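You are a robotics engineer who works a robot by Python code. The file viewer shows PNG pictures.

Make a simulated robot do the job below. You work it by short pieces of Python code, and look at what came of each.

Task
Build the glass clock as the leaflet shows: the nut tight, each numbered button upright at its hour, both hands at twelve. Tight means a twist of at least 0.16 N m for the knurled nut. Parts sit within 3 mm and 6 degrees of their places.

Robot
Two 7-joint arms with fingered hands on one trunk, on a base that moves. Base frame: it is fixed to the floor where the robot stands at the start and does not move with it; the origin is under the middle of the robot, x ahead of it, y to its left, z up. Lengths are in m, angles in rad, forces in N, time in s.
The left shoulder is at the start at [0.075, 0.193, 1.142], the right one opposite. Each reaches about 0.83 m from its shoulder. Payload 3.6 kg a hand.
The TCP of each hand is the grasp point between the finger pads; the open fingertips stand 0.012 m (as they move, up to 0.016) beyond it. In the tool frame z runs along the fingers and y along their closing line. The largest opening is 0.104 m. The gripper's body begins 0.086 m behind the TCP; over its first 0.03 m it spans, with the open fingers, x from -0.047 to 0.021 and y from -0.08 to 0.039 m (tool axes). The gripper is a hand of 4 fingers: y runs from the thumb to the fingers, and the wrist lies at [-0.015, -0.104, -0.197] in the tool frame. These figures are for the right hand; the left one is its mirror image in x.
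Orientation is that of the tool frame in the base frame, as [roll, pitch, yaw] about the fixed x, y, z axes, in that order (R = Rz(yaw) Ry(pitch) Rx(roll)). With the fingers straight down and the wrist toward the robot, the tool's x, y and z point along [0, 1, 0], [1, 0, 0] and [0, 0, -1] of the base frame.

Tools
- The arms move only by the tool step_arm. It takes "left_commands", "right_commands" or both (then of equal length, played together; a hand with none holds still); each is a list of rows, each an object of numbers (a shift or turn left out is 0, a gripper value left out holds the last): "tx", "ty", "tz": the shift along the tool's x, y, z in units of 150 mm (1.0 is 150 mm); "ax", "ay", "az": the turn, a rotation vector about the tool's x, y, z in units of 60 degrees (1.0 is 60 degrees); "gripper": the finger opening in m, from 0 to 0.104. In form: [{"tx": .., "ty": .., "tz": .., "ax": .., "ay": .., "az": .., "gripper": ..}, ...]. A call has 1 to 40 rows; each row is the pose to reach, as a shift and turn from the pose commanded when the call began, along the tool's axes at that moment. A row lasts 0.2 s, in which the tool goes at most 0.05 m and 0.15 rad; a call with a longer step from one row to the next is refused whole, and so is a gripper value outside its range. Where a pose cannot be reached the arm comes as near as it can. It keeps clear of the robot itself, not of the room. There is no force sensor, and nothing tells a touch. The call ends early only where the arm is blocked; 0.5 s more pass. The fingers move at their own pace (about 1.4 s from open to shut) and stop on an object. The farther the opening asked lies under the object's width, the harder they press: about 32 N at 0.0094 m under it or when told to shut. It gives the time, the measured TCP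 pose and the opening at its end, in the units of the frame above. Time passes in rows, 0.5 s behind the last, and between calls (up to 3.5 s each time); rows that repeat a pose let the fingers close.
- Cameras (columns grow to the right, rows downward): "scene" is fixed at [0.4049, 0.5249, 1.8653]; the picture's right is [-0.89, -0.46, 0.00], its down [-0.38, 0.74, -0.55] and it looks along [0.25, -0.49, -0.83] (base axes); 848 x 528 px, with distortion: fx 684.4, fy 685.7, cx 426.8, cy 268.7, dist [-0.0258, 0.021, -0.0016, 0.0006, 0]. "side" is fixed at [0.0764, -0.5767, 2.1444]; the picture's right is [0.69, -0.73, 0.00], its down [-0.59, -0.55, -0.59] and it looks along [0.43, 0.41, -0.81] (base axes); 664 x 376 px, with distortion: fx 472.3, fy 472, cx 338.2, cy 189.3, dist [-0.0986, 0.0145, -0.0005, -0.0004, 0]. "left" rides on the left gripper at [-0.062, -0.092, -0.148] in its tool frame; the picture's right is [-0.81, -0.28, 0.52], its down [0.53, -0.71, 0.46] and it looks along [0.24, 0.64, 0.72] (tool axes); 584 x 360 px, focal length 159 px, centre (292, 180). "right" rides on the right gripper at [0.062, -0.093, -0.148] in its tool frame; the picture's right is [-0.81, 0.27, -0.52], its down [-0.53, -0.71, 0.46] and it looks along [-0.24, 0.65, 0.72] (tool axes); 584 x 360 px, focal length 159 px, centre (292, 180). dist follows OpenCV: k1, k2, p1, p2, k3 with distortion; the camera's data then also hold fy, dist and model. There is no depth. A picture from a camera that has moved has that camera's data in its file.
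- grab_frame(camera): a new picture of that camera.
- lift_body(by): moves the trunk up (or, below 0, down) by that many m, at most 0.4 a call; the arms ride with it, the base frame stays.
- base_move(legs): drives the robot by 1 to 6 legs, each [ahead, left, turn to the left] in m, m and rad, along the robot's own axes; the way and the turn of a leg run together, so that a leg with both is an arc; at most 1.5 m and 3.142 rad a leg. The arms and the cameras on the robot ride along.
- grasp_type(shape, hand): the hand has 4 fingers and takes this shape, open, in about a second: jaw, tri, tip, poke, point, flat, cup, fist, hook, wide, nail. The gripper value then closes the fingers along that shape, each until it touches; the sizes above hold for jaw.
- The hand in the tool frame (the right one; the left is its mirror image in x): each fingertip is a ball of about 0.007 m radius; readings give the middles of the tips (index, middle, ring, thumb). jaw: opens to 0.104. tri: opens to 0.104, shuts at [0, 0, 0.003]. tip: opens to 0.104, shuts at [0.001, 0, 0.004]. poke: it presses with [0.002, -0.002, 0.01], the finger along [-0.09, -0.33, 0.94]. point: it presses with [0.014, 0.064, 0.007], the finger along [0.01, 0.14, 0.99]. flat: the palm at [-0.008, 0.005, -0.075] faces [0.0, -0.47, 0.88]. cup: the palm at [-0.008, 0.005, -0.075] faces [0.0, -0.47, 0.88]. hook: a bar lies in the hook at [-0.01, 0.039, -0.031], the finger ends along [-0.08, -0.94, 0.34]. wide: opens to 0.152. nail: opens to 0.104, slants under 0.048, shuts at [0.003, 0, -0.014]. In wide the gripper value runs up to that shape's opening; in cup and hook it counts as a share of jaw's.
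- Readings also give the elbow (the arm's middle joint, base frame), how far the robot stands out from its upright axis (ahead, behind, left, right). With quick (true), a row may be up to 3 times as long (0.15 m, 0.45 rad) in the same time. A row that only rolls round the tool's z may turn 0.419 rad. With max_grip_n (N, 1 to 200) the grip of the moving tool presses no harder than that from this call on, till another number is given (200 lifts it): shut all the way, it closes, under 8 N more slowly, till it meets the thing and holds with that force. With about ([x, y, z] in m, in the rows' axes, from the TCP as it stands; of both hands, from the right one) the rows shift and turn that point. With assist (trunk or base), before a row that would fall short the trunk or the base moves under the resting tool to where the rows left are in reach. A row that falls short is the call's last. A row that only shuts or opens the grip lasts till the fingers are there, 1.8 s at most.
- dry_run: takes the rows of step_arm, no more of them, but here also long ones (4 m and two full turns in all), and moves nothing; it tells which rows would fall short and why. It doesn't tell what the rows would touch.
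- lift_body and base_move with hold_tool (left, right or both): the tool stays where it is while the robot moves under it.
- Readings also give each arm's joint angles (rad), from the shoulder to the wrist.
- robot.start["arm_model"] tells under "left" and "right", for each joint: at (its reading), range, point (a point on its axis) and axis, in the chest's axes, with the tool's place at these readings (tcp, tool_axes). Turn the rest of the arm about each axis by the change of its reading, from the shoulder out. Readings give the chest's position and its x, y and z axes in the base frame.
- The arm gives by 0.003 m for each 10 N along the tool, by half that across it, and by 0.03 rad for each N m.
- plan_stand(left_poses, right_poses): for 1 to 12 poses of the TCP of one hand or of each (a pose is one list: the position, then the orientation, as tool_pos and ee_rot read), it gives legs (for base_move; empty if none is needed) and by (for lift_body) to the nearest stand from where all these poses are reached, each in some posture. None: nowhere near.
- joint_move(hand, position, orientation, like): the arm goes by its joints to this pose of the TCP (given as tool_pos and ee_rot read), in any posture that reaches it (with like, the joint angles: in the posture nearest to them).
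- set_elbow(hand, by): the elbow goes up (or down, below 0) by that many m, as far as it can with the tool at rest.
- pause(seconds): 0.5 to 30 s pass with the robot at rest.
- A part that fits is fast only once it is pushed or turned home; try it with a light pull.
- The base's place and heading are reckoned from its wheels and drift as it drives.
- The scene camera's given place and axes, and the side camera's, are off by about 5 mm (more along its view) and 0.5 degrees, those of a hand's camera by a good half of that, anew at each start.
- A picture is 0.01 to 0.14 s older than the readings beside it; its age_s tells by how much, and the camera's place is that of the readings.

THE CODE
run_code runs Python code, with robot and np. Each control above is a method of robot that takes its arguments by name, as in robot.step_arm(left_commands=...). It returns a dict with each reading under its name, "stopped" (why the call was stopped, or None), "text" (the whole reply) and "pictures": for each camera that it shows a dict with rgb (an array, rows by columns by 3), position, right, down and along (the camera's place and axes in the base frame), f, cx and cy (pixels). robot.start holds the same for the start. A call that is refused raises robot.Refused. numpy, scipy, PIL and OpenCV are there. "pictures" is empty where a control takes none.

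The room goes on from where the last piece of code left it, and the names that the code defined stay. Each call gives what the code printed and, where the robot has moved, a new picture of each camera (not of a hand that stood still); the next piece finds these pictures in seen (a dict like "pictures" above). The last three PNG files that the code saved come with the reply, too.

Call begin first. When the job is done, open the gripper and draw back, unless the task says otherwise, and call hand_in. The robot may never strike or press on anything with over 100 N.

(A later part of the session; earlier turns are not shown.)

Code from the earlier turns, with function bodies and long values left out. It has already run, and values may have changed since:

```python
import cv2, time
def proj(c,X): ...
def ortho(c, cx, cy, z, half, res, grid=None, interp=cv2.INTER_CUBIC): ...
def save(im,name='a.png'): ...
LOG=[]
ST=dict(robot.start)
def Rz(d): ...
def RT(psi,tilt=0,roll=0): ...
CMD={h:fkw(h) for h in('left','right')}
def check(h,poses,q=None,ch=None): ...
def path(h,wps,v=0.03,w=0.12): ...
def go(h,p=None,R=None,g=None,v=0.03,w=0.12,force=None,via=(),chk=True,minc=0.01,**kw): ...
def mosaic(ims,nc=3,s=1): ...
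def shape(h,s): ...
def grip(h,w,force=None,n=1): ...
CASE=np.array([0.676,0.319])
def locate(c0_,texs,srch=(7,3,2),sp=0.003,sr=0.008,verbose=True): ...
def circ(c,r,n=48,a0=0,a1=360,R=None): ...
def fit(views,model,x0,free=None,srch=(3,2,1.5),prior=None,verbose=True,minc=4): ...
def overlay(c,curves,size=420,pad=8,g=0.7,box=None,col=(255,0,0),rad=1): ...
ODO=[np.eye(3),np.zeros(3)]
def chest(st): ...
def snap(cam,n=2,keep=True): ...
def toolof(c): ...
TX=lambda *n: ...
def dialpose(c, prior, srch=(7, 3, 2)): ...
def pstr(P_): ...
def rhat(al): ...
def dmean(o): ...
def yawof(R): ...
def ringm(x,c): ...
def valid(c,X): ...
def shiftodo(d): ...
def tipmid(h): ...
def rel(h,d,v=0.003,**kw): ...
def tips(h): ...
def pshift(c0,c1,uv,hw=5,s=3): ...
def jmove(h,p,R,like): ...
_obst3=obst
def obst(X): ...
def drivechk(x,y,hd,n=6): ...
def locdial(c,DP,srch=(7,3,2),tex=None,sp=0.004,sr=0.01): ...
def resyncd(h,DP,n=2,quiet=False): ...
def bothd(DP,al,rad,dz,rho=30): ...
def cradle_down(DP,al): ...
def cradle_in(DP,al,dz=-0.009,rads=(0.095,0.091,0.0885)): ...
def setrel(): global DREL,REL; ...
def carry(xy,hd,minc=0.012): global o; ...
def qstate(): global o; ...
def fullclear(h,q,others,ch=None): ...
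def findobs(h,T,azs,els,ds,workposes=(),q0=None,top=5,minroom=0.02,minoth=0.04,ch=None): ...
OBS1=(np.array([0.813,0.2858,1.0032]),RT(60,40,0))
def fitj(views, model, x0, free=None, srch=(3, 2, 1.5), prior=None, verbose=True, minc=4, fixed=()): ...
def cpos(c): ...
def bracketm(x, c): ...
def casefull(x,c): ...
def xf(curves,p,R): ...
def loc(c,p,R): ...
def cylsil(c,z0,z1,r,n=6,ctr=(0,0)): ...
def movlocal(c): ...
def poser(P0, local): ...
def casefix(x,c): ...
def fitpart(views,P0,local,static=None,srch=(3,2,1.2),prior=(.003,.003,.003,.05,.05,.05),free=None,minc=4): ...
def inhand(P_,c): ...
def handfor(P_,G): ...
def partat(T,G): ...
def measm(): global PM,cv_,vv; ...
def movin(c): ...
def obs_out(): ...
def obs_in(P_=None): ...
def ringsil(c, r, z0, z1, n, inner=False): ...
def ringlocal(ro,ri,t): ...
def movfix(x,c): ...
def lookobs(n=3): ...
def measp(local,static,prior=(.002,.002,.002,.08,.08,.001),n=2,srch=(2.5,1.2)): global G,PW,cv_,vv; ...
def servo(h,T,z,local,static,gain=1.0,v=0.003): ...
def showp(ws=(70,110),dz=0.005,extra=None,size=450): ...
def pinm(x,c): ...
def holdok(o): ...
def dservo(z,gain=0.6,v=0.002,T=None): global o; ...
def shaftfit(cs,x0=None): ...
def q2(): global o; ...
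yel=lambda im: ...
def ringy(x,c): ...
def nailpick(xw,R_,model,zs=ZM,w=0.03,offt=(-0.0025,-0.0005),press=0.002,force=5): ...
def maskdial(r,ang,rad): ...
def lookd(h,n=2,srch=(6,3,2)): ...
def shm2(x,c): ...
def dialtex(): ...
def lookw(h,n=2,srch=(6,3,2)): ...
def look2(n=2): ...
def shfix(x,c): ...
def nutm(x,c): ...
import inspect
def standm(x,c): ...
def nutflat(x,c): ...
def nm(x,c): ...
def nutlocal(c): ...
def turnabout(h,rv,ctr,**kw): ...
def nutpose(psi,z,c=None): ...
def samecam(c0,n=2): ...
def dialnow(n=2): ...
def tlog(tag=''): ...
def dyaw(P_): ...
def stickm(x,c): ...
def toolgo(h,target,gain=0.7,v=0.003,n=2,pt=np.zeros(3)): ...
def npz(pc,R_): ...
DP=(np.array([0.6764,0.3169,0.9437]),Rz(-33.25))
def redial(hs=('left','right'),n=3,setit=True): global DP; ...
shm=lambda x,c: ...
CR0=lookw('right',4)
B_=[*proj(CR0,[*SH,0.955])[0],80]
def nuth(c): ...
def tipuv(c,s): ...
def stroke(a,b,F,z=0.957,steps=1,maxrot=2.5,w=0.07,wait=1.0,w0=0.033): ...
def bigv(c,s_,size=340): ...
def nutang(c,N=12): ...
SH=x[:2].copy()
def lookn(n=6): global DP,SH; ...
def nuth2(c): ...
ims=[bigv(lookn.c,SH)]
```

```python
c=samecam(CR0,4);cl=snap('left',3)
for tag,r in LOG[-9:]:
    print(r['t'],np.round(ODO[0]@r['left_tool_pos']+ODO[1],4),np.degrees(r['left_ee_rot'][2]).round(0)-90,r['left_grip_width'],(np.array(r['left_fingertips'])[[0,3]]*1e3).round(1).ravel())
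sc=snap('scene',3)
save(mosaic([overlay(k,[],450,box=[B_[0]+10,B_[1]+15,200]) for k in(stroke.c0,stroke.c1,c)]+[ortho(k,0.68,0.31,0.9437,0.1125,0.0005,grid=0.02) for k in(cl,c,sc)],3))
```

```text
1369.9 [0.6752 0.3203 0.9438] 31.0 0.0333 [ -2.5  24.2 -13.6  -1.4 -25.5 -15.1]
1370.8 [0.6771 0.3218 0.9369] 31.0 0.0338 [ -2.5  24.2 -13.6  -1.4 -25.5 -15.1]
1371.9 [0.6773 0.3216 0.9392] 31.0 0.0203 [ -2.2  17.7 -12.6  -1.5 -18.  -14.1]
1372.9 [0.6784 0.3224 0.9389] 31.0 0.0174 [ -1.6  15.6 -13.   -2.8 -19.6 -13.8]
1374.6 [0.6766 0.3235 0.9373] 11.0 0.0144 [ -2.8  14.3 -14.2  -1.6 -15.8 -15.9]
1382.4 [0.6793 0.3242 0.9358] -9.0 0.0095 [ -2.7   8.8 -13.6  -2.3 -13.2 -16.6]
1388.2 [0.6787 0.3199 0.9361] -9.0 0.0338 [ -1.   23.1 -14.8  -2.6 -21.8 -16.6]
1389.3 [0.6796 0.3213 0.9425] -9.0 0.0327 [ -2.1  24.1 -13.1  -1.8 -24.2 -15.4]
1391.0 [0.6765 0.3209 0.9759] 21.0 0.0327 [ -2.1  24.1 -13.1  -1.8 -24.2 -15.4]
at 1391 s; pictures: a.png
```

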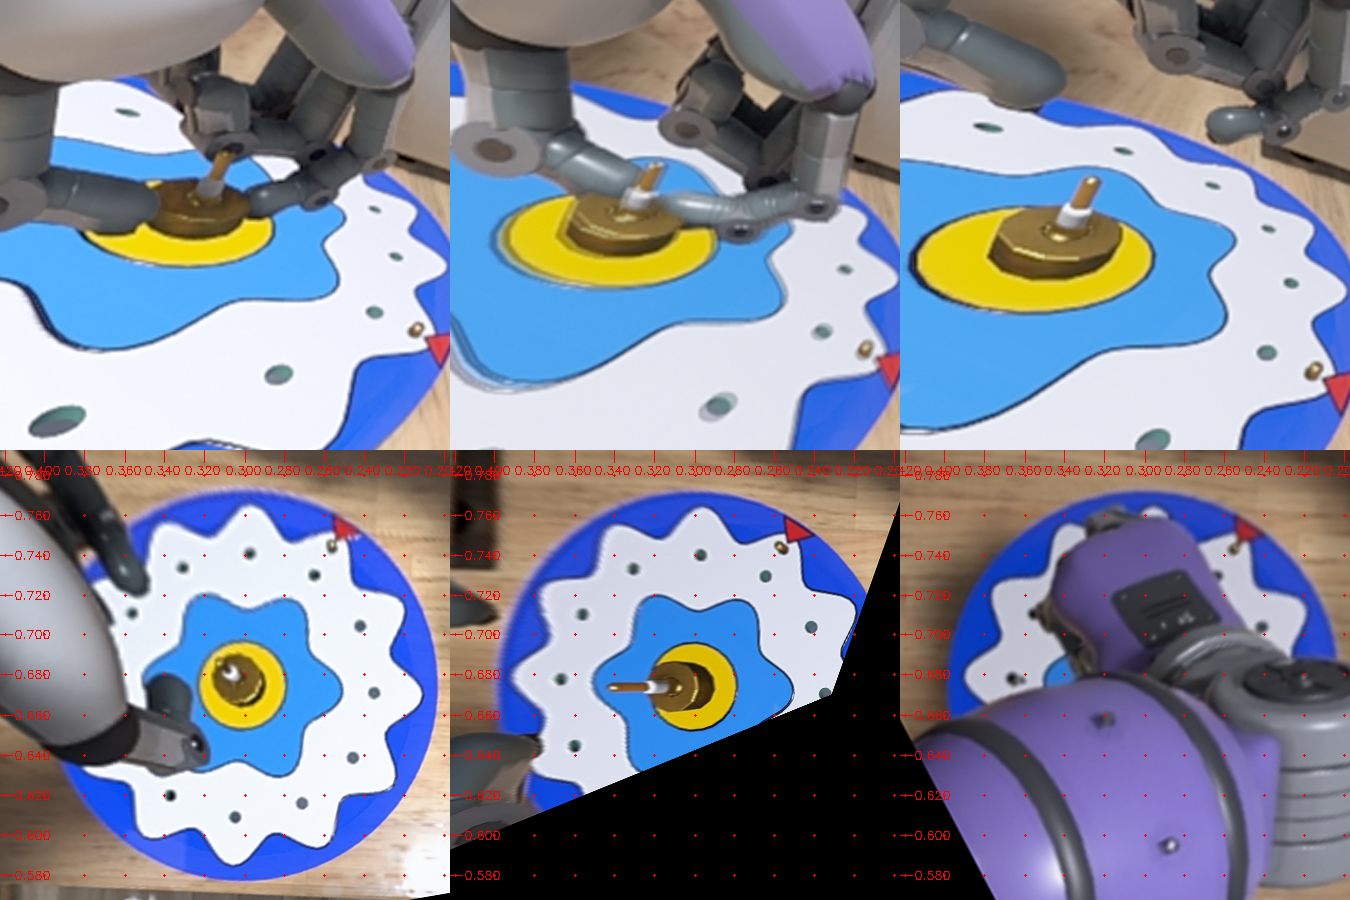

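```python
DP=(np.array([0.6745,0.3012,0.9437]),Rz(-33.3))
redial()
def refit_sh(show=False):
    global SH
    cl,cr=look2(3)
    x=fit([cl,cr],lambda x,c:nm(x,c),[*DP[0][:2],0.9528,0,0,0.0114,0.0077,0.004],free=[0,1,2],srch=(3,2,1.2),prior=[.003,.003,.003,.1,.1,.002,.002,.001]);SH=x[:2].copy();return cl,cr,x
refit_sh();print(DP[0],SH,CASE)
TGT=np.array([0.712,0.297]);OBS2=(OBS1[0]+np.r_[TGT-[0.6765,0.3184],0],OBS1[1])
print(check('right',path('right',[OBS2])))
ch=chest(ST)
for ps in(35,-75): print(check('left',path('left',[nutpose(20,0.975),nutpose(ps,0.957,TGT)])))
```

```text
left True [0.6736 0.3008 0.9434] yaw -33.42 tilt [-0.62  0.19]
right True [0.675  0.3014 0.9425] yaw -33.11 tilt [-0.05 -0.55]
fit [0.67443, 0.30021, 0.95334, 0.0, 0.0, 0.0114, 0.0077, 0.004] sd(mm) [0.06 0.17 0.18] res 0.23 n 109
[0.6743 0.3011 0.9437] [0.6744 0.3002] [0.676 0.319]
{'err': np.float64(0.0), 'room': (0.072, 'case/cam'), 'other': (0.072, 'cam/cam'), 'q': array([ 1.66,  0.05, -2.03,  0.85, -2.23, -0.33, -2.39]), 'margin': 0.45}
{'err': np.float64(0.0), 'room': (-0.003, 'case/fing'), 'other': (-0.002, 'cam/cam'), 'q': array([ 1.74,  0.8 , -1.87,  1.94,  0.74, -1.45,  1.93]), 'margin': 0.56}
{'err': np.float64(0.0), 'room': (-0.003, 'case/fing'), 'other': (0.016, 'fing/palm'), 'q': array([ 1.6 ,  0.95, -1.62,  1.48,  2.01, -0.9 , -1.02]), 'margin': 0.85}
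at 1391 s; pictures: none, as the robot has not moved
```

```python
go('right',*OBS2,v=0.015)
go('left',*nutpose(0,0.99),chk=False,v=0.01);shape('left','tri');CT=np.array([-0.0003,-0.0015,0])
go('left',*nutpose(0,0.99),g=0.033,chk=False,force=6)
go('left',*nutpose(0,0.962),v=0.006,chk=False)
p,R=toolof(lookw('left',2));e=p-CMD['left'][0];c0=SH-0.8*e[:2];zc=0.9568-e[2];print(e)
go('left',*nutpose(0,zc,c0),v=0.003,chk=False)
grip('left',0.0,force=6,n=3);print(ST['left_grip_width'],tips('left'))
if ST['left_grip_width']<0.024:
    d=TGT-DP[0][:2]
    rel('left',[*d,0],v=0.003);print(ST['left_grip_width'],tips('left'))
    DP=(np.r_[TGT,0.9437],DP[1]);SH=SH+d;CASE=TGT.copy()
grip('left',0.034,n=1);rel('left',[0,0,0.03],v=0.008)
redial();cl,cr,x=refit_sh()
CR0=lookw('right',4);B_=[*proj(CR0,[*SH,0.955])[0],80];lookn.p0=dialnow()[0];print(lookn.p0)
save(mosaic([overlay(c,nm(x,c),450,pad=20) for c in(cl,cr)],2))
```

```text
[-0.0016 -0.0005  0.0005]
0.0157 [ -8.9  11.5   4.6  -0.3 -20.4   3.4]
0.0105 [ -6.9   5.2   3.2   3.  -23.    4. ]
left True [0.7015 0.2956 0.9431] yaw -33.92 tilt [-0.43  0.35]
right True None
fit [0.70166, 0.2948, 0.9533, 0.0, 0.0, 0.0114, 0.0077, 0.004] sd(mm) [0.06 0.16 0.14] res 0.2 n 109
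[0.7015 0.296  0.9433]
at 1405 s; pictures: scene, right, left, side, a.png
```

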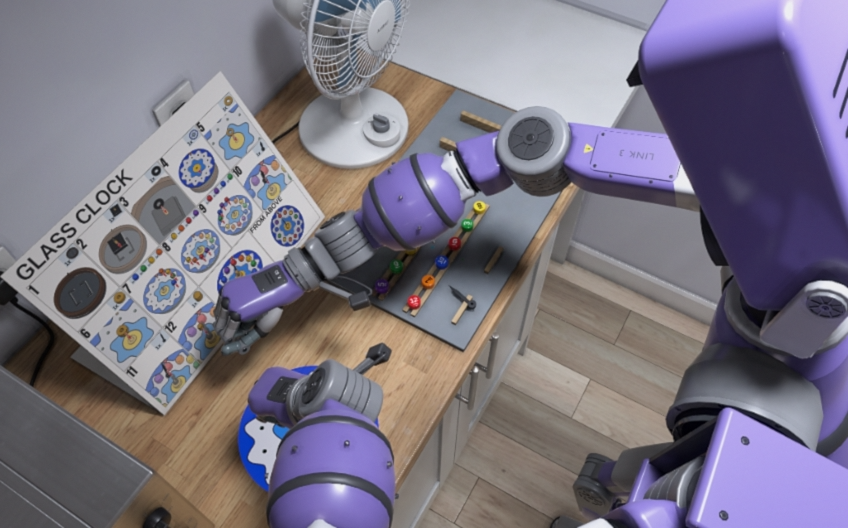

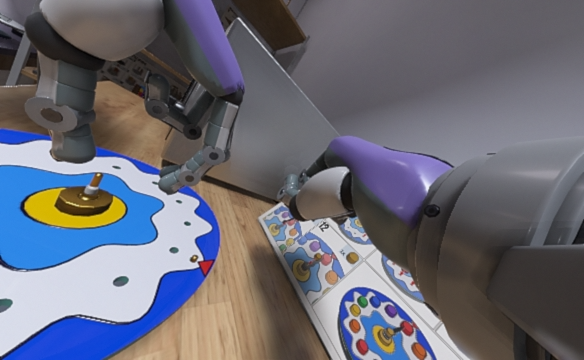

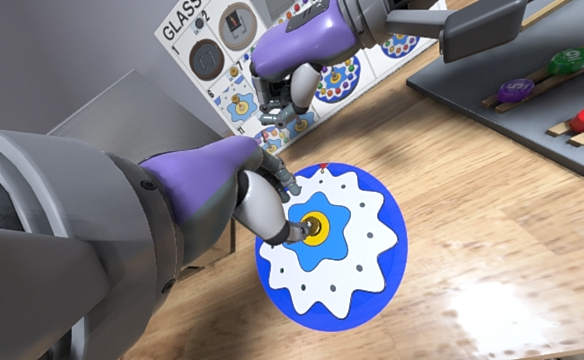

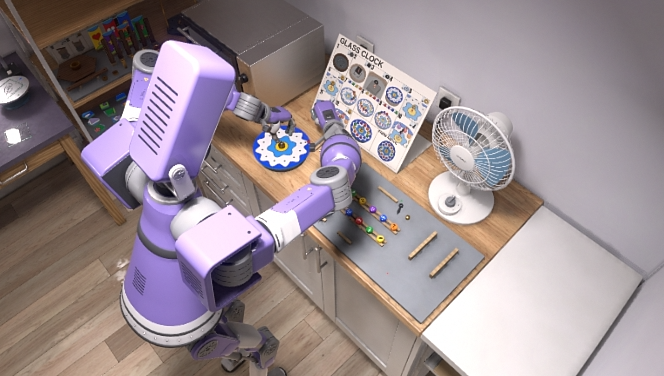

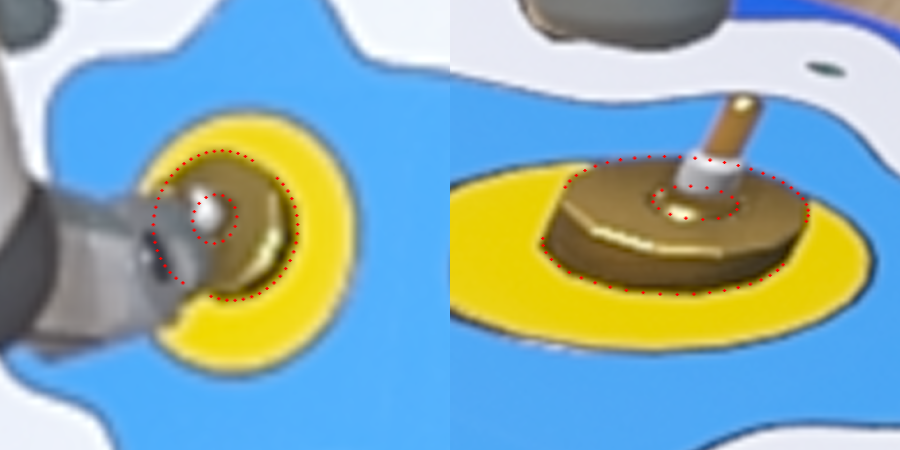

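```python
go('left',*nutpose(0,0.962),via=[nutpose(0,0.985)],v=0.006,chk=False,g=0.033)
p,R=toolof(lookw('left',2));e=p-CMD['left'][0];c0=SH-0.8*e[:2];zc=0.9568-e[2];print(e)
go('left',*nutpose(0,zc,c0),v=0.003,chk=False)
grip('left',0.0,force=6,n=3);print(ST['left_grip_width'],tips('left'))
if ST['left_grip_width']<0.024:
    rel('left',[0.019,0.002,0],v=0.003);print(ST['left_grip_width'],tips('left'))
    d=np.array([0.0105,0.001]);DP=(np.r_[DP[0][:2]+d,0.9437],DP[1]);SH=SH+d
grip('left',0.04,n=1);rel('left',[0,0,0.03],v=0.008)
redial(('left',));redial();cl,cr,x=refit_sh();CASE=DP[0][:2].copy()
CR0=lookw('right',4);B_=[*proj(CR0,[*SH,0.955])[0],80];lookn.p0=dialnow()[0];print(lookn.p0,np.linalg.norm(DP[0][:2]-[0.745,0.309]))
save(mosaic([overlay(c,nm(x,c),450,pad=20) for c in(cl,cr)],2))
```

```text
[-0.0015 -0.0014  0.0016]
0.0116 [ -8.7  15.    4.5   0.  -20.1   3.6]
0.0001 [-9.1  0.4  3.5  5.7 -1.9  0.5]
left True None
Traceback (most recent call last):
  File "code170", line 9, in <module>
    redial(('left',));redial();cl,cr,x=refit_sh();CASE=DP[0][:2].copy()
    ~~~~~~^^^^^^^^^^^
  File "code152", line 19, in redial
    if setit: DP=(np.r_[p[:2],0.9437],Rz(y))
                        ~^^^^
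IndexError: invalid index to scalar variable.
at 1413 s; pictures: scene, left, side
```

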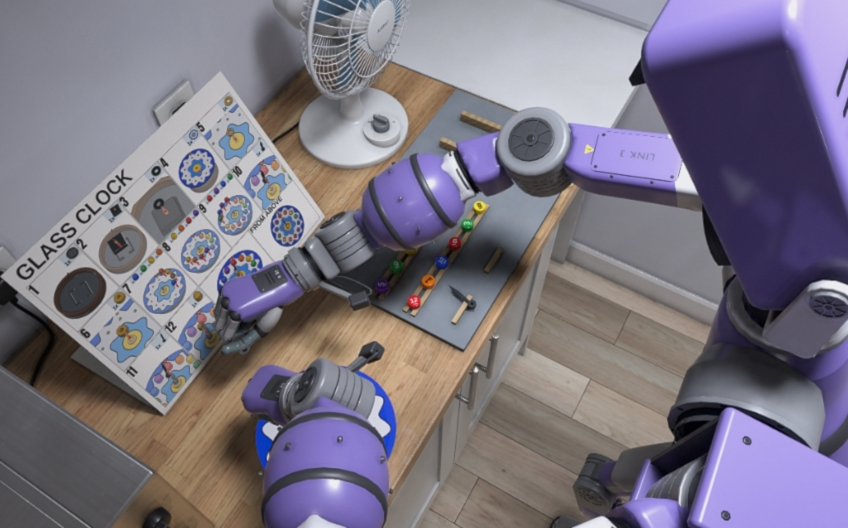

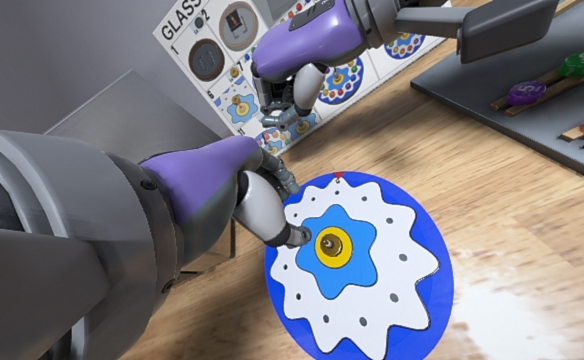

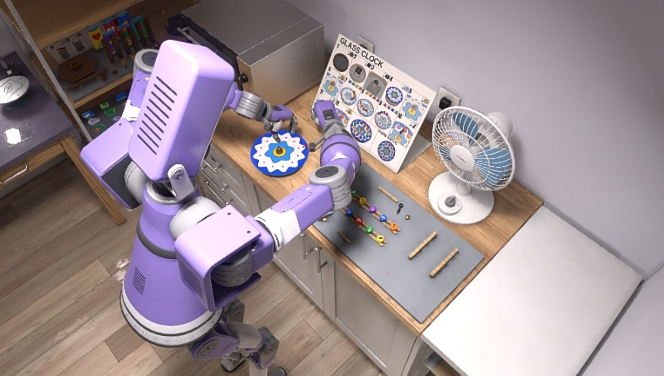

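```python
def finddial(h='left'):
    global DP
    c=locate(snap(h,3),TX('leaf','counter'),srch=(6,3,2),sp=0.002,sr=0.005,verbose=False)
    im=ortho(c,*DP[0][:2],0.9437,0.16,0.001).astype(int);m=((im[...,0]>170)&(im[...,1]>150)&(im[...,2]<70)).astype(np.uint8)
    m=cv2.morphologyEx(m,cv2.MORPH_OPEN,np.ones((3,3)));n,lab,st,ce=cv2.connectedComponentsWithStats(m);k=1+st[1:,4].argmax()
    (u,v),r=cv2.minEnclosingCircle(np.argwhere(lab==k)[:,::-1].astype(np.float32));p=DP[0][:2]-(np.array([v,u])-159.5)*0.001
    m=((im[...,0]>150)&(im[...,1]<70)&(im[...,2]<80));yy,xx=np.nonzero(m);q=DP[0][:2]-(np.c_[yy,xx]-159.5)*0.001-p;rr=np.hypot(*q.T);q=q[(rr>0.08)&(rr<0.1)]
    yaw=np.degrees(np.arctan2(*q.mean(0)[::-1])) if len(q)>5 else dyaw(DP);print(p,r,yaw,len(q))
    DP=(np.r_[p,0.9437],Rz(yaw));return c
c=finddial();redial(('left',));redial();cl,cr,x=refit_sh();CASE=DP[0][:2].copy()
save(mosaic([overlay(c,nm(x,c),450,pad=20) for c in(cl,cr)]+[ortho(cl,*DP[0][:2],0.9437,0.1125,0.0005,grid=0.02)],3))
```

```text
[0.6795 0.2831] 20.61562728881836 -31.664323276436058 44
left True [0.6797 0.2831 0.9437] yaw -32.13 tilt [-0.7  -0.42]
left True [0.6797 0.2831 0.9437] yaw -32.13 tilt [-0.7  -0.42]
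right True [0.6802 0.2834 0.9425] yaw -31.89 tilt [-0.17 -0.4 ]
fit [0.68029, 0.28274, 0.95304, 0.0, 0.0, 0.0114, 0.0077, 0.004] sd(mm) [0.06 0.14 0.14] res 0.22 n 92
at 1413 s; pictures: a.png
```

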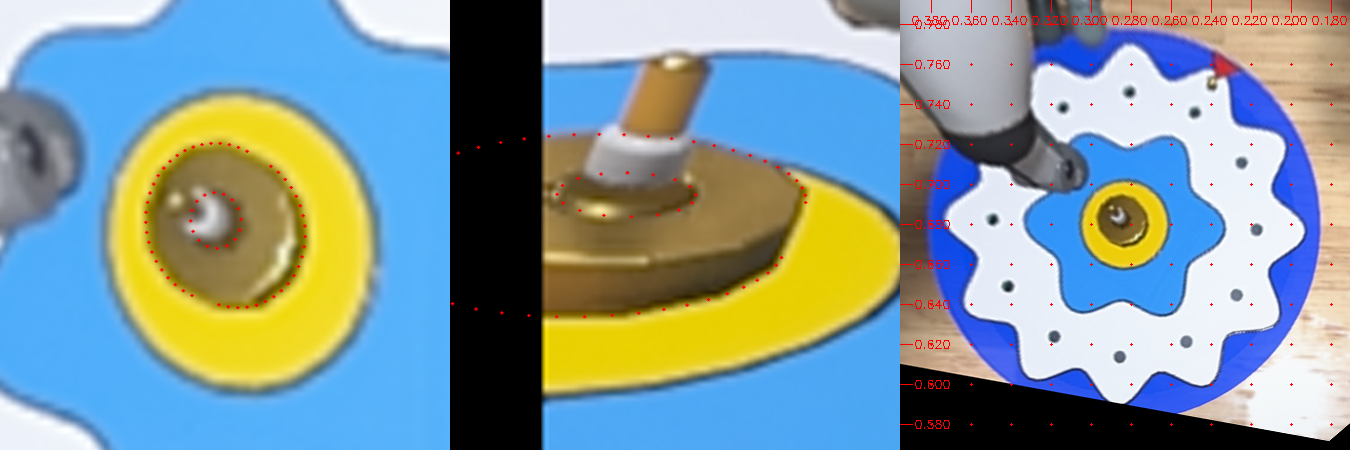

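```python
TGT=np.array([0.713,0.298]);d=TGT-DP[0][:2];u=d/np.linalg.norm(d);ps=np.degrees(np.arctan2(u[1],u[0]))-90;print(d,ps)
S0_=DP[0][:2]-u*0.110
wps=[(np.r_[S0_,0.99],RT(ps)),(np.r_[S0_,0.9455],RT(ps)),(np.r_[TGT-u*0.0975,0.9455],RT(ps))]
print(check('left',path('left',[(CMD['left'][0]+[0,0,0.02],None)]+wps)))
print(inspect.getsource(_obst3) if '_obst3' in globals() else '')
```

```text
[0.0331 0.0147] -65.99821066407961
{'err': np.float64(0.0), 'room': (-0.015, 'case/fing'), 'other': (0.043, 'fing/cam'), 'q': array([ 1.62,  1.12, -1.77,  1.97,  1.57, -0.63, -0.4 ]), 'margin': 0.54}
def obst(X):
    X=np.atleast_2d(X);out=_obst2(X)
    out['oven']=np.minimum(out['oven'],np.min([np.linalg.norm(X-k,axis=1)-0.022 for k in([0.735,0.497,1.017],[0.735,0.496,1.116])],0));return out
at 1413 s; pictures: none, as the robot has not moved
```

```python
rel('left',[0,0,0.03],v=0.01);shape('left','tip')
go('left',*wps[0],g=0.06,force=20,v=0.02,minc=-0.02)
go('left',np.r_[S0_,0.96],None,v=0.006,chk=False)
c=lookw('left',2);p,R=toolof(c);e=p-CMD['left'][0];print(c['ok'],e,tips('left'))
go('left',np.r_[S0_,0.9452]-e,None,v=0.004,chk=False)
c=lookw('left',2);a=overlay(c,[],450,box=[292,200,160]);print(toolof(c)[0])
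go('left',np.r_[TGT-u*0.0975,0.9452]-e,None,v=0.002,chk=False)
print(tips('left'))
rel('left',[*(-u*0.012),0],v=0.003);rel('left',[0,0,0.05],v=0.01)
DP=(np.r_[TGT,0.9437],DP[1])
go('left',[0.70,0.30,1.0],RT(0),v=0.02,minc=-0.02)
c=finddial();redial(('left',));redial();cl,cr,x=refit_sh();CASE=DP[0][:2].copy();print(np.linalg.norm(DP[0][:2]-[0.745,0.309]))
save(mosaic([a]+[overlay(c,nm(x,c),450,pad=20) for c in(cl,cr)],3))
```

```text
True [-0.0016 -0.0005  0.0018] [ -0.3  36.7   3.7  -0.3 -38.4   3.1]
[0.5802 0.2379 0.9449]
[ -0.8  36.6   3.8  -3.7 -35.3   3.9]
[0.7066 0.2968] 19.956727981567383 -30.54573030731586 24
left True [0.7073 0.2968 0.942 ] yaw -31.09 tilt [-0.89  0.72]
left True [0.7073 0.2967 0.942 ] yaw -31.09 tilt [-0.89  0.75]
right True [0.7071 0.2971 0.9427] yaw -30.76 tilt [-0.06 -0.36]
fit [0.70634, 0.29675, 0.95308, 0.0, 0.0, 0.0114, 0.0077, 0.004] sd(mm) [0.05 0.11 0.11] res 0.15 n 110
0.03967530269920796
at 1431 s; pictures: scene, left, side, a.png
```

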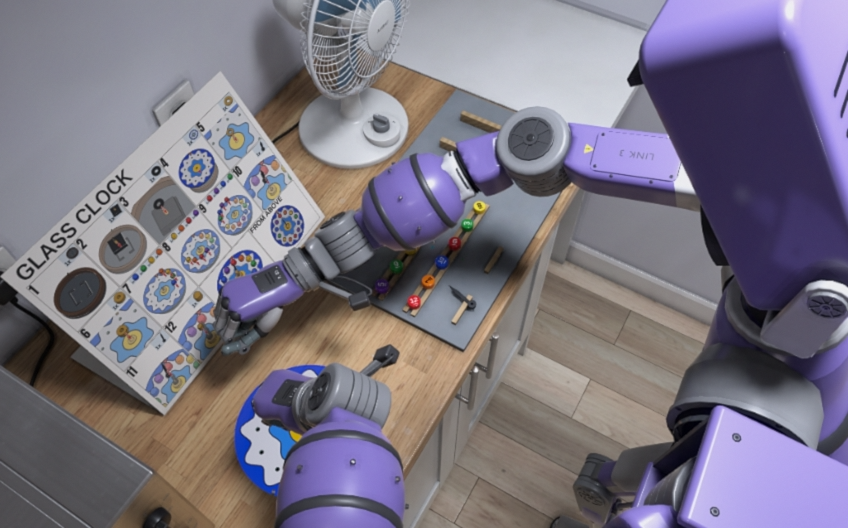

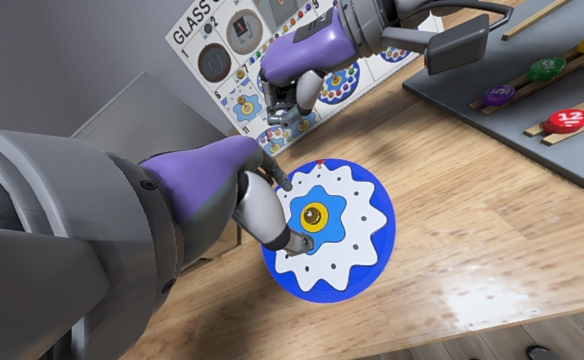

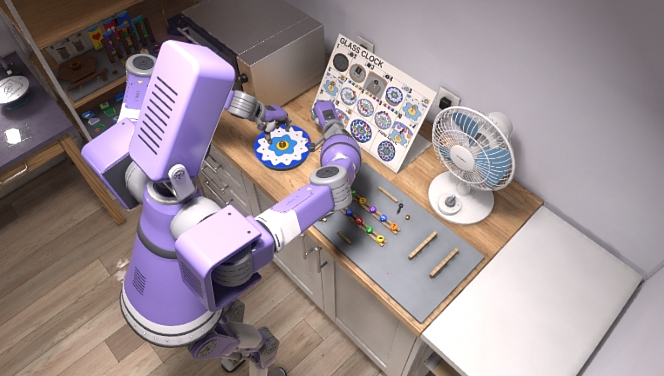

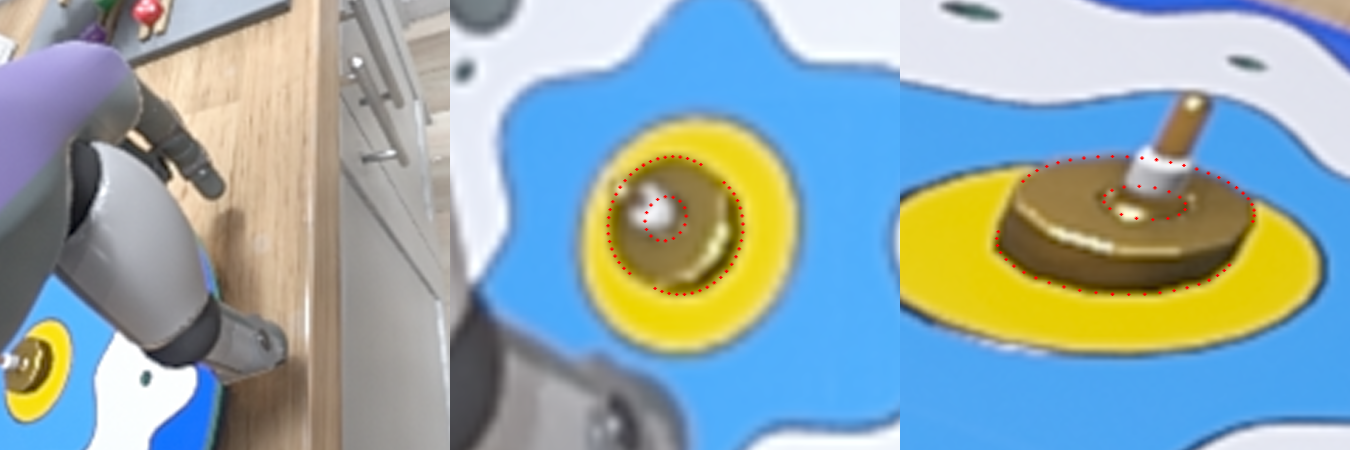

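```python
CR0=lookw('right',4);B_=[*proj(CR0,[*SH,0.955])[0],80];lookn.p0=dialnow()[0]
shape('left','tri');CT=np.array([0,0.001,0])
def lookn(n=6):
    global SH,DP
    go('left',*nutpose(20,0.985),via=[(np.r_[CMD['left'][0][:2],0.982],None)],v=0.008,w=0.14,chk=False)
    c=samecam(CR0,n);P_=dialpose(c,DP);r=nutang(c);print('NUT',r,'rel. dial %.1f'%((r[0][0][1]-dyaw(P_))%30),'h',nuth2(c),'dial',pstr(P_));lookn.c=c
    SH=SH+(P_[0][:2]-lookn.p0[:2]);DP=(np.r_[DP[0][:2]+P_[0][:2]-lookn.p0[:2],0.9437],Rz(dyaw(P_)));lookn.p0=P_[0];return r
go('left',*nutpose(20,0.99),g=0.012,force=25,chk=False,v=0.01);grip('left',0.012,n=3);print(ST['left_fingertips'])
lookn()
go('left',*nutpose(20,0.968),v=0.005,chk=False);p,R=toolof(lookw('left',2));e=p-CMD['left'][0];c0=SH-0.8*e[:2];print(e)
ims=[]
for z in(0.963,0.960,0.957,0.954):
    go('left',*nutpose(20,z-e[2],c0),v=0.002,chk=False);tlog('z %.3f'%z);ims.append(overlay(dialnow.c,[],340,box=B_,g=0.55))
save(mosaic(ims,4))
```

```text
[[-0.0087, 0.0126, 0.0049], [0.0087, 0.0124, 0.0042], [0.0253, -0.0069, -0.0539], [0.0005, -0.0142, 0.0026]]
NUT ([(0.141, 28.2)], array([0.7064, 0.2968, 0.9531])) rel. dial 29.1 h 18.99 dial [0.7074 0.2975 0.9431] yaw -30.86 tilt [ 0.05 -0.45]
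Traceback (most recent call last):
  File "code174", line 9, in <module>
    lookn()
    ~~~~~^^
  File "code174", line 7, in lookn
    SH=SH+(P_[0][:2]-lookn.p0[:2]);DP=(np.r_[DP[0][:2]+P_[0][:2]-lookn.p0[:2],0.9437],Rz(dyaw(P_)));lookn.p0=P_[0];return r
                     ^^^^^^^^
AttributeError: 'function' object has no attribute 'p0'
at 1436 s; pictures: scene, left, side
```

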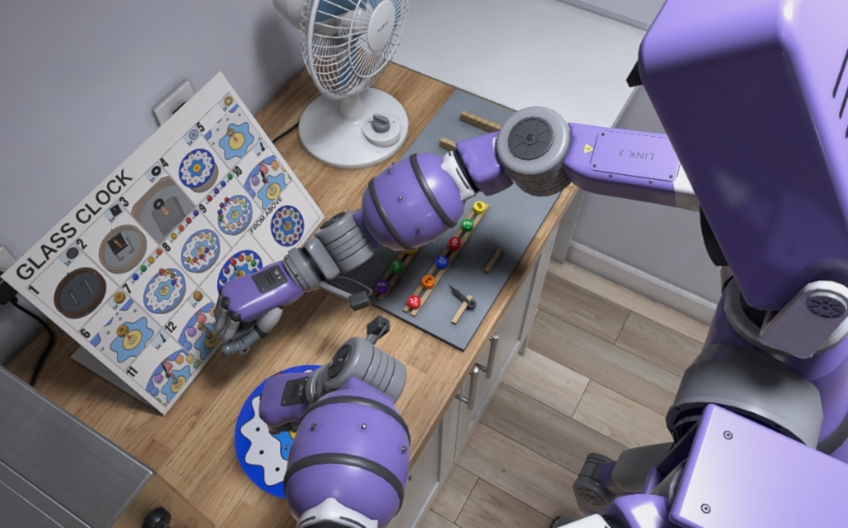

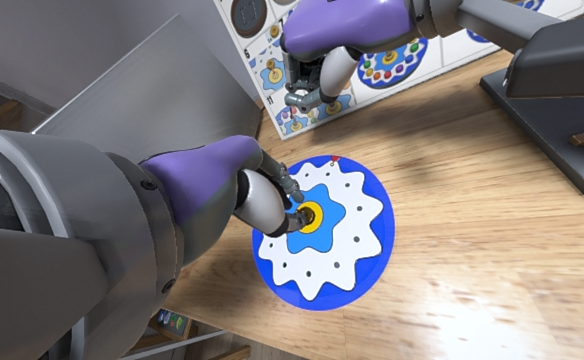

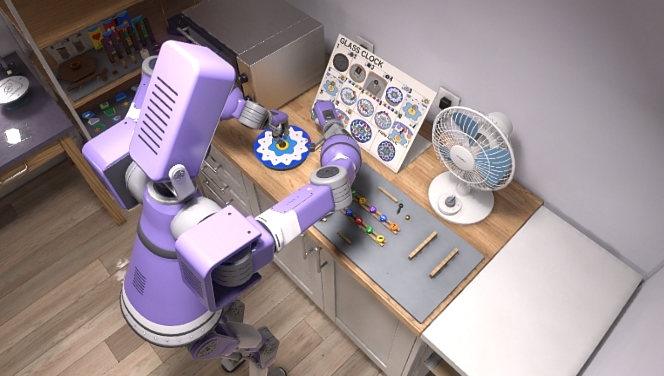

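```python
lookn.p0=dialnow(4)[0];CT=np.array([0,0.0006,0])
go('left',*nutpose(20,0.968),v=0.005,chk=False);p,R=toolof(lookw('left',2));e=p-CMD['left'][0];c0=SH-0.8*e[:2];print(e)
ims=[]
for z in(0.963,0.960,0.957,0.954):
    go('left',*nutpose(20,z-e[2],c0),v=0.002,chk=False);tlog('z %.3f'%z);ims.append(overlay(dialnow.c,[],340,box=B_,g=0.55))
save(mosaic(ims,4))
```

```text
[-0.0014 -0.0007  0.0004]
z 0.963 dial [0.7075 0.2977 0.943 ] yaw -30.90 tilt [ 0.02 -0.57] | err mm [-0.7 -1.3  1.2] mrad [-0.4  2.  -1.7] z 0.9638 [ -8.7  12.6   4.9   8.7  12.4   4.2   0.5 -14.2   2.6]
z 0.960 dial [0.7077 0.2979 0.9427] yaw -30.91 tilt [-0.07 -0.54] | err mm [-0.6 -1.1  3.1] mrad [-0.7  1.  -1.6] z 0.9628 [ -8.7  12.6   4.9   8.7  12.4   4.2   0.5 -14.2   2.6]
z 0.957 dial [0.708  0.2975 0.9431] yaw -30.88 tilt [-0.06 -0.38] | err mm [-0.4 -1.3  5.2] mrad [-0.3 -1.  -1.7] z 0.9618 [ -8.6  13.6   3.8   8.7  12.4   4.2   0.5 -14.2   2.6]
z 0.954 dial [0.7082 0.2978 0.9427] yaw -30.90 tilt [-0.1  -0.49] | err mm [-0.2 -1.5  7.7] mrad [-0.2 -2.5 -1.6] z 0.9613 [ -8.6  13.6   3.8   8.7  12.4   4.2   0.4 -15.    3.1]
at 1440 s; pictures: scene, left, side, a.png
```

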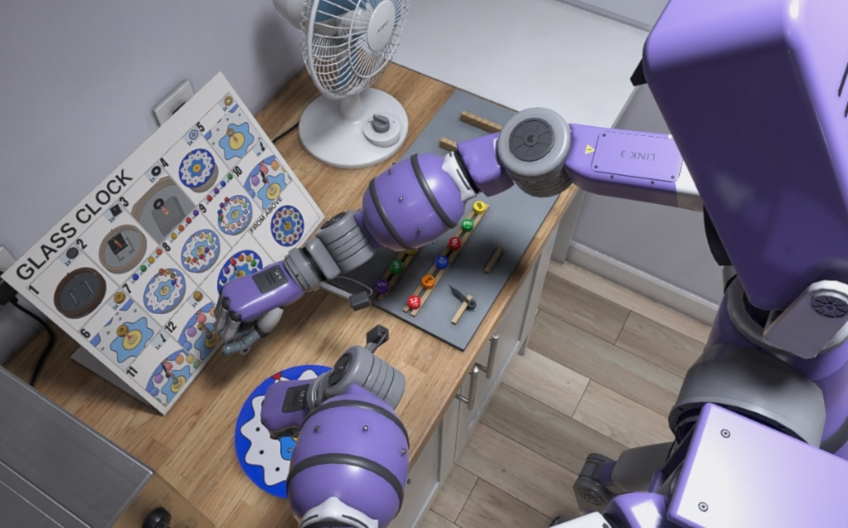

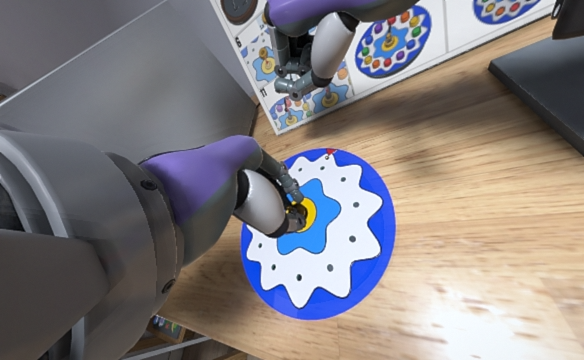

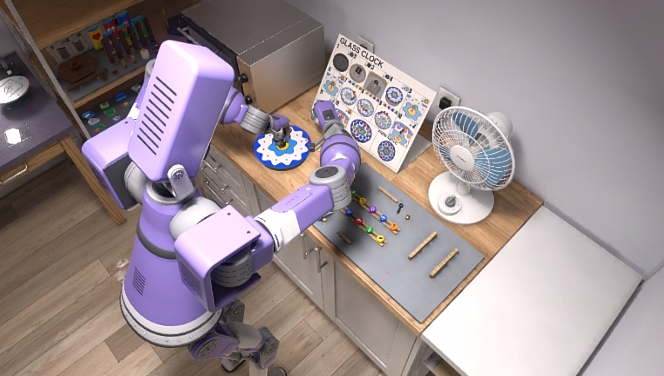

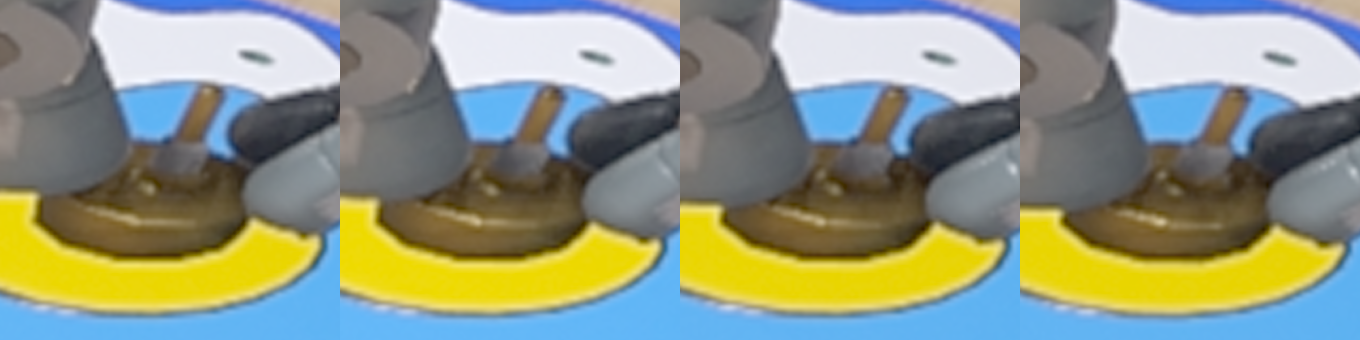

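```python
def pstroke(a,b,lag,steps=2,w=0.06,maxrot=2.5,verbose=True):
    go('left',*nutpose(a,0.968),via=[(np.r_[CMD['left'][0][:2],max(0.968,CMD['left'][0][2])],None)],v=0.004,w=0.14,chk=False)
    p,R=toolof(lookw('left',2));e=p-CMD['left'][0];c0=SH-0.8*e[:2];zc=0.9635-1.35*lag-e[2]
    go('left',*nutpose(a,zc,c0),v=0.002,chk=False);P_=tlog('down');y0=dyaw(P_)
    for ps in np.linspace(a,b,steps+1)[1:]:
        go('left',*nutpose(ps,zc,c0),w=w,chk=False);P_=tlog('%d'%ps)
        if P_ is None or abs(dyaw(P_)-y0)>maxrot or np.linalg.norm(P_[0][:2]-lookn.p0[:2])>0.003: break
    pstroke.c1=dialnow.c
    go('left',np.r_[CMD['left'][0][:2],0.97],None,v=0.003,chk=False);return P_
rel('left',[0,0,0.012],v=0.003)
lookn();ims=[bigv(lookn.c,SH)]
for a,b in((20,6),(20,6),(20,6)):
    P_=pstroke(a,b,0.004,steps=1);lookn();ims.append(bigv(lookn.c,SH))
save(mosaic(ims,4))
```

```text
NUT ([(0.138, 27.5)], array([0.7064, 0.2965, 0.953 ])) rel. dial 28.4 h 18.97 dial [0.7073 0.2973 0.943 ] yaw -30.92 tilt [ 0.05 -0.28]
down dial [0.708  0.298  0.9428] yaw -30.89 tilt [-0.18 -0.5 ] | err mm [ 0.3 -1.3  6.1] mrad [ 0.7 -4.  -2.4] z 0.9631 [ -8.6  13.6   3.8   9.   11.    2.5  -0.6 -14.5   2.5]
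6 dial [0.7086 0.2975 0.9425] yaw -30.98 tilt [-0.02 -0.44] | err mm [-1.  -0.3  6.8] mrad [ 5.9 -6.6  1.7] z 0.9638 [ -8.6  13.6   3.8   9.1   9.8   2.6  -0.6 -14.5   2.5]
NUT ([(0.143, 27.8)], array([0.7063, 0.2967, 0.953 ])) rel. dial 28.7 h 18.95 dial [0.7072 0.2973 0.9431] yaw -30.89 tilt [ 0.02 -0.27]
down dial [0.708  0.2978 0.9431] yaw -30.93 tilt [-0.12 -0.6 ] | err mm [ 1.  -1.4  5.4] mrad [-0.1 -7.8 -3.4] z 0.9633 [ -8.6  13.6   3.8   9.   12.    1.8  -0.6 -14.5   2.5]
6 dial [0.7085 0.2976 0.9425] yaw -31.00 tilt [-0.14 -0.43] | err mm [0.1 0.  6. ] mrad [ 5.7 -8.1  3.3] z 0.9639 [ -8.6  13.6   3.8   8.4   9.5   2.7  -0.6 -14.5   2.5]
NUT ([(0.153, 27.6)], array([0.7064, 0.2967, 0.9531])) rel. dial 28.5 h 19.0 dial [0.7073 0.2973 0.9431] yaw -30.90 tilt [ 0.05 -0.31]
down dial [0.7082 0.2977 0.9428] yaw -30.95 tilt [-0.22 -0.35] | err mm [ 0.3 -0.8  5.8] mrad [-0.8 -6.7 -5.5] z 0.9634 [ -8.6  13.6   3.8   9.   11.7   1.6  -0.6 -14.5   2.5]
6 dial [0.7086 0.2976 0.9426] yaw -30.99 tilt [-0.04 -0.48] | err mm [-0.5 -0.   6.1] mrad [ 7.5 -3.1  2. ] z 0.9637 [ -8.6  13.6   3.8   9.   10.1   3.   -0.6 -14.5   2.5]
NUT ([(0.139, 28.7)], array([0.7065, 0.2967, 0.9531])) rel. dial 29.6 h 18.99 dial [0.7074 0.2973 0.9432] yaw -30.93 tilt [ 0.05 -0.32]
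at 1464 s; pictures: scene, left, side, a.png
```

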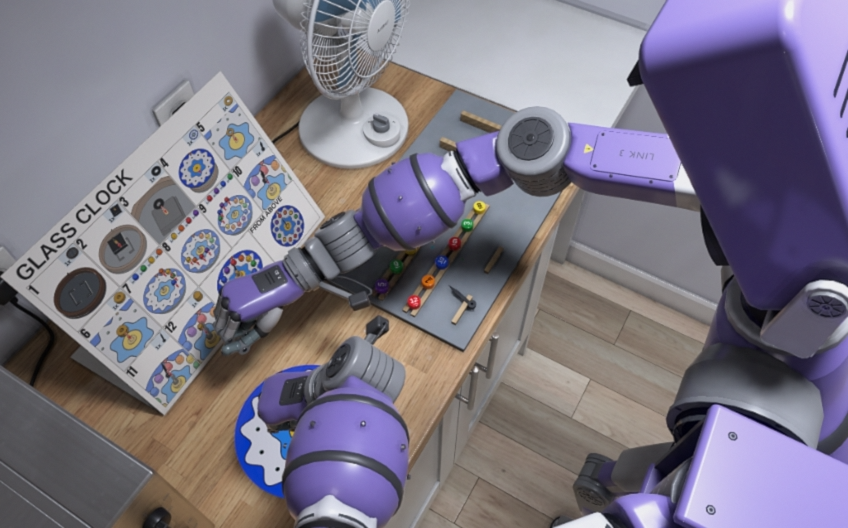

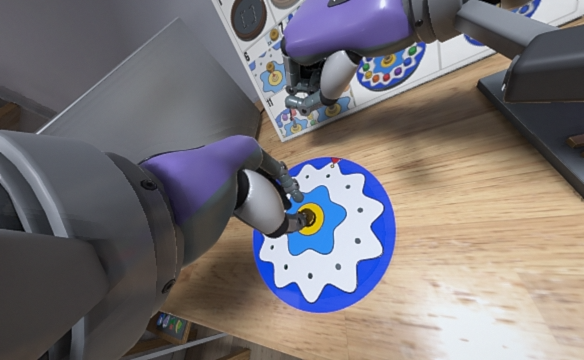

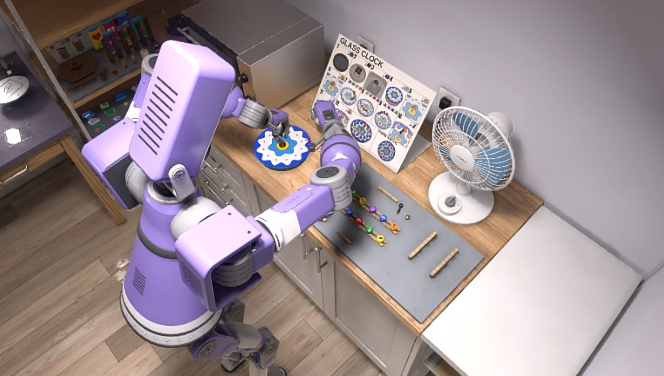

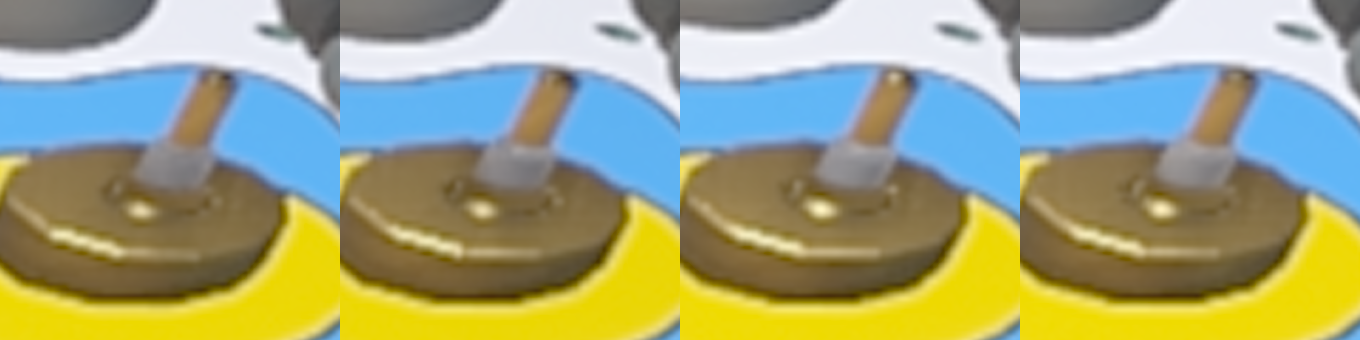

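```python
ims=[]
for a,b in((25,-15),(25,-20)):
    P_=pstroke(a,b,0.004,steps=3);lookn();ims+=[overlay(pstroke.c1,[],340,box=B_,g=0.55),bigv(lookn.c,SH)]
save(mosaic(ims,4))
```

```text
down dial [0.7085 0.2976 0.9428] yaw -30.95 tilt [-0.1  -0.59] | err mm [0.4 0.3 6.2] mrad [ 1.6 -5.4 -3.3] z 0.9631 [ -8.6  13.6   3.8   8.9   9.4   2.8   0.  -14.8   2.1]
11 dial [0.7087 0.2973 0.9426] yaw -30.98 tilt [-0.08 -0.38] | err mm [-0.9  0.3  6.9] mrad [ 6.4 -4.2  4.5] z 0.9637 [ -8.6  13.6   3.8   9.   10.5   3.2   0.3 -13.3   2.4]
-1 dial [0.7088 0.2972 0.9423] yaw -30.90 tilt [-0.03 -0.32] | err mm [-1.6  1.   7.4] mrad [ 6.3 -5.1  3.4] z 0.9643 [ -8.6  13.6   3.8   9.   10.5   3.2   0.4 -14.2   2.7]
-15 dial [0.7079 0.2982 0.942 ] yaw -30.99 tilt [-0.12 -0.34] | err mm [-1.5 -2.7  4.3] mrad [ 0.5 -2.3  1.7] z 0.9612 [ -8.6  13.6   3.8   7.8  29.5   8.4   0.4 -14.2   2.7]
NUT ([(0.147, 27.8)], array([0.7063, 0.2965, 0.953 ])) rel. dial 28.7 h 18.94 dial [0.7071 0.2972 0.943 ] yaw -30.88 tilt [ 0.07 -0.22]
down dial [0.7079 0.2973 0.9431] yaw -30.90 tilt [ 0.   -0.43] | err mm [ 0.7 -0.5  5.6] mrad [ 2.7 -7.1 -0.5] z 0.9631 [ -8.8  13.3   5.3   9.1  11.6   1.9   0.3 -14.6   2.6]
10 dial [0.7084 0.2977 0.9421] yaw -31.02 tilt [-0.2  -0.49] | err mm [-0.6 -0.1  6.8] mrad [ 5.9 -5.  -1.9] z 0.9643 [ -8.8  13.3   5.3   8.5  10.2   3.    0.3 -14.6   2.6]
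-5 dial [0.7087 0.2971 0.9424] yaw -30.97 tilt [-0.09 -0.37] | err mm [-1.1  0.3  6.5] mrad [ 5.3 -5.6  4. ] z 0.964 [ -8.8  13.3   5.3   9.2  11.4   2.9  -0.4 -13.7   2.6]
-20 dial [0.708  0.2976 0.9428] yaw -31.04 tilt [-0.11 -0.45] | err mm [-1.6 -1.8  1.6] mrad [-4.   1.   1.5] z 0.9591 [ -8.8  13.3   5.3   8.7  15.7   5.2  -0.4 -13.7   2.6]
NUT ([(0.133, 28.8)], array([0.7062, 0.2967, 0.9531])) rel. dial 29.7 h 19.04 dial [0.7067 0.2973 0.9432] yaw -30.86 tilt [-0.07 -0.22]
at 1486 s; pictures: scene, side, a.png
```

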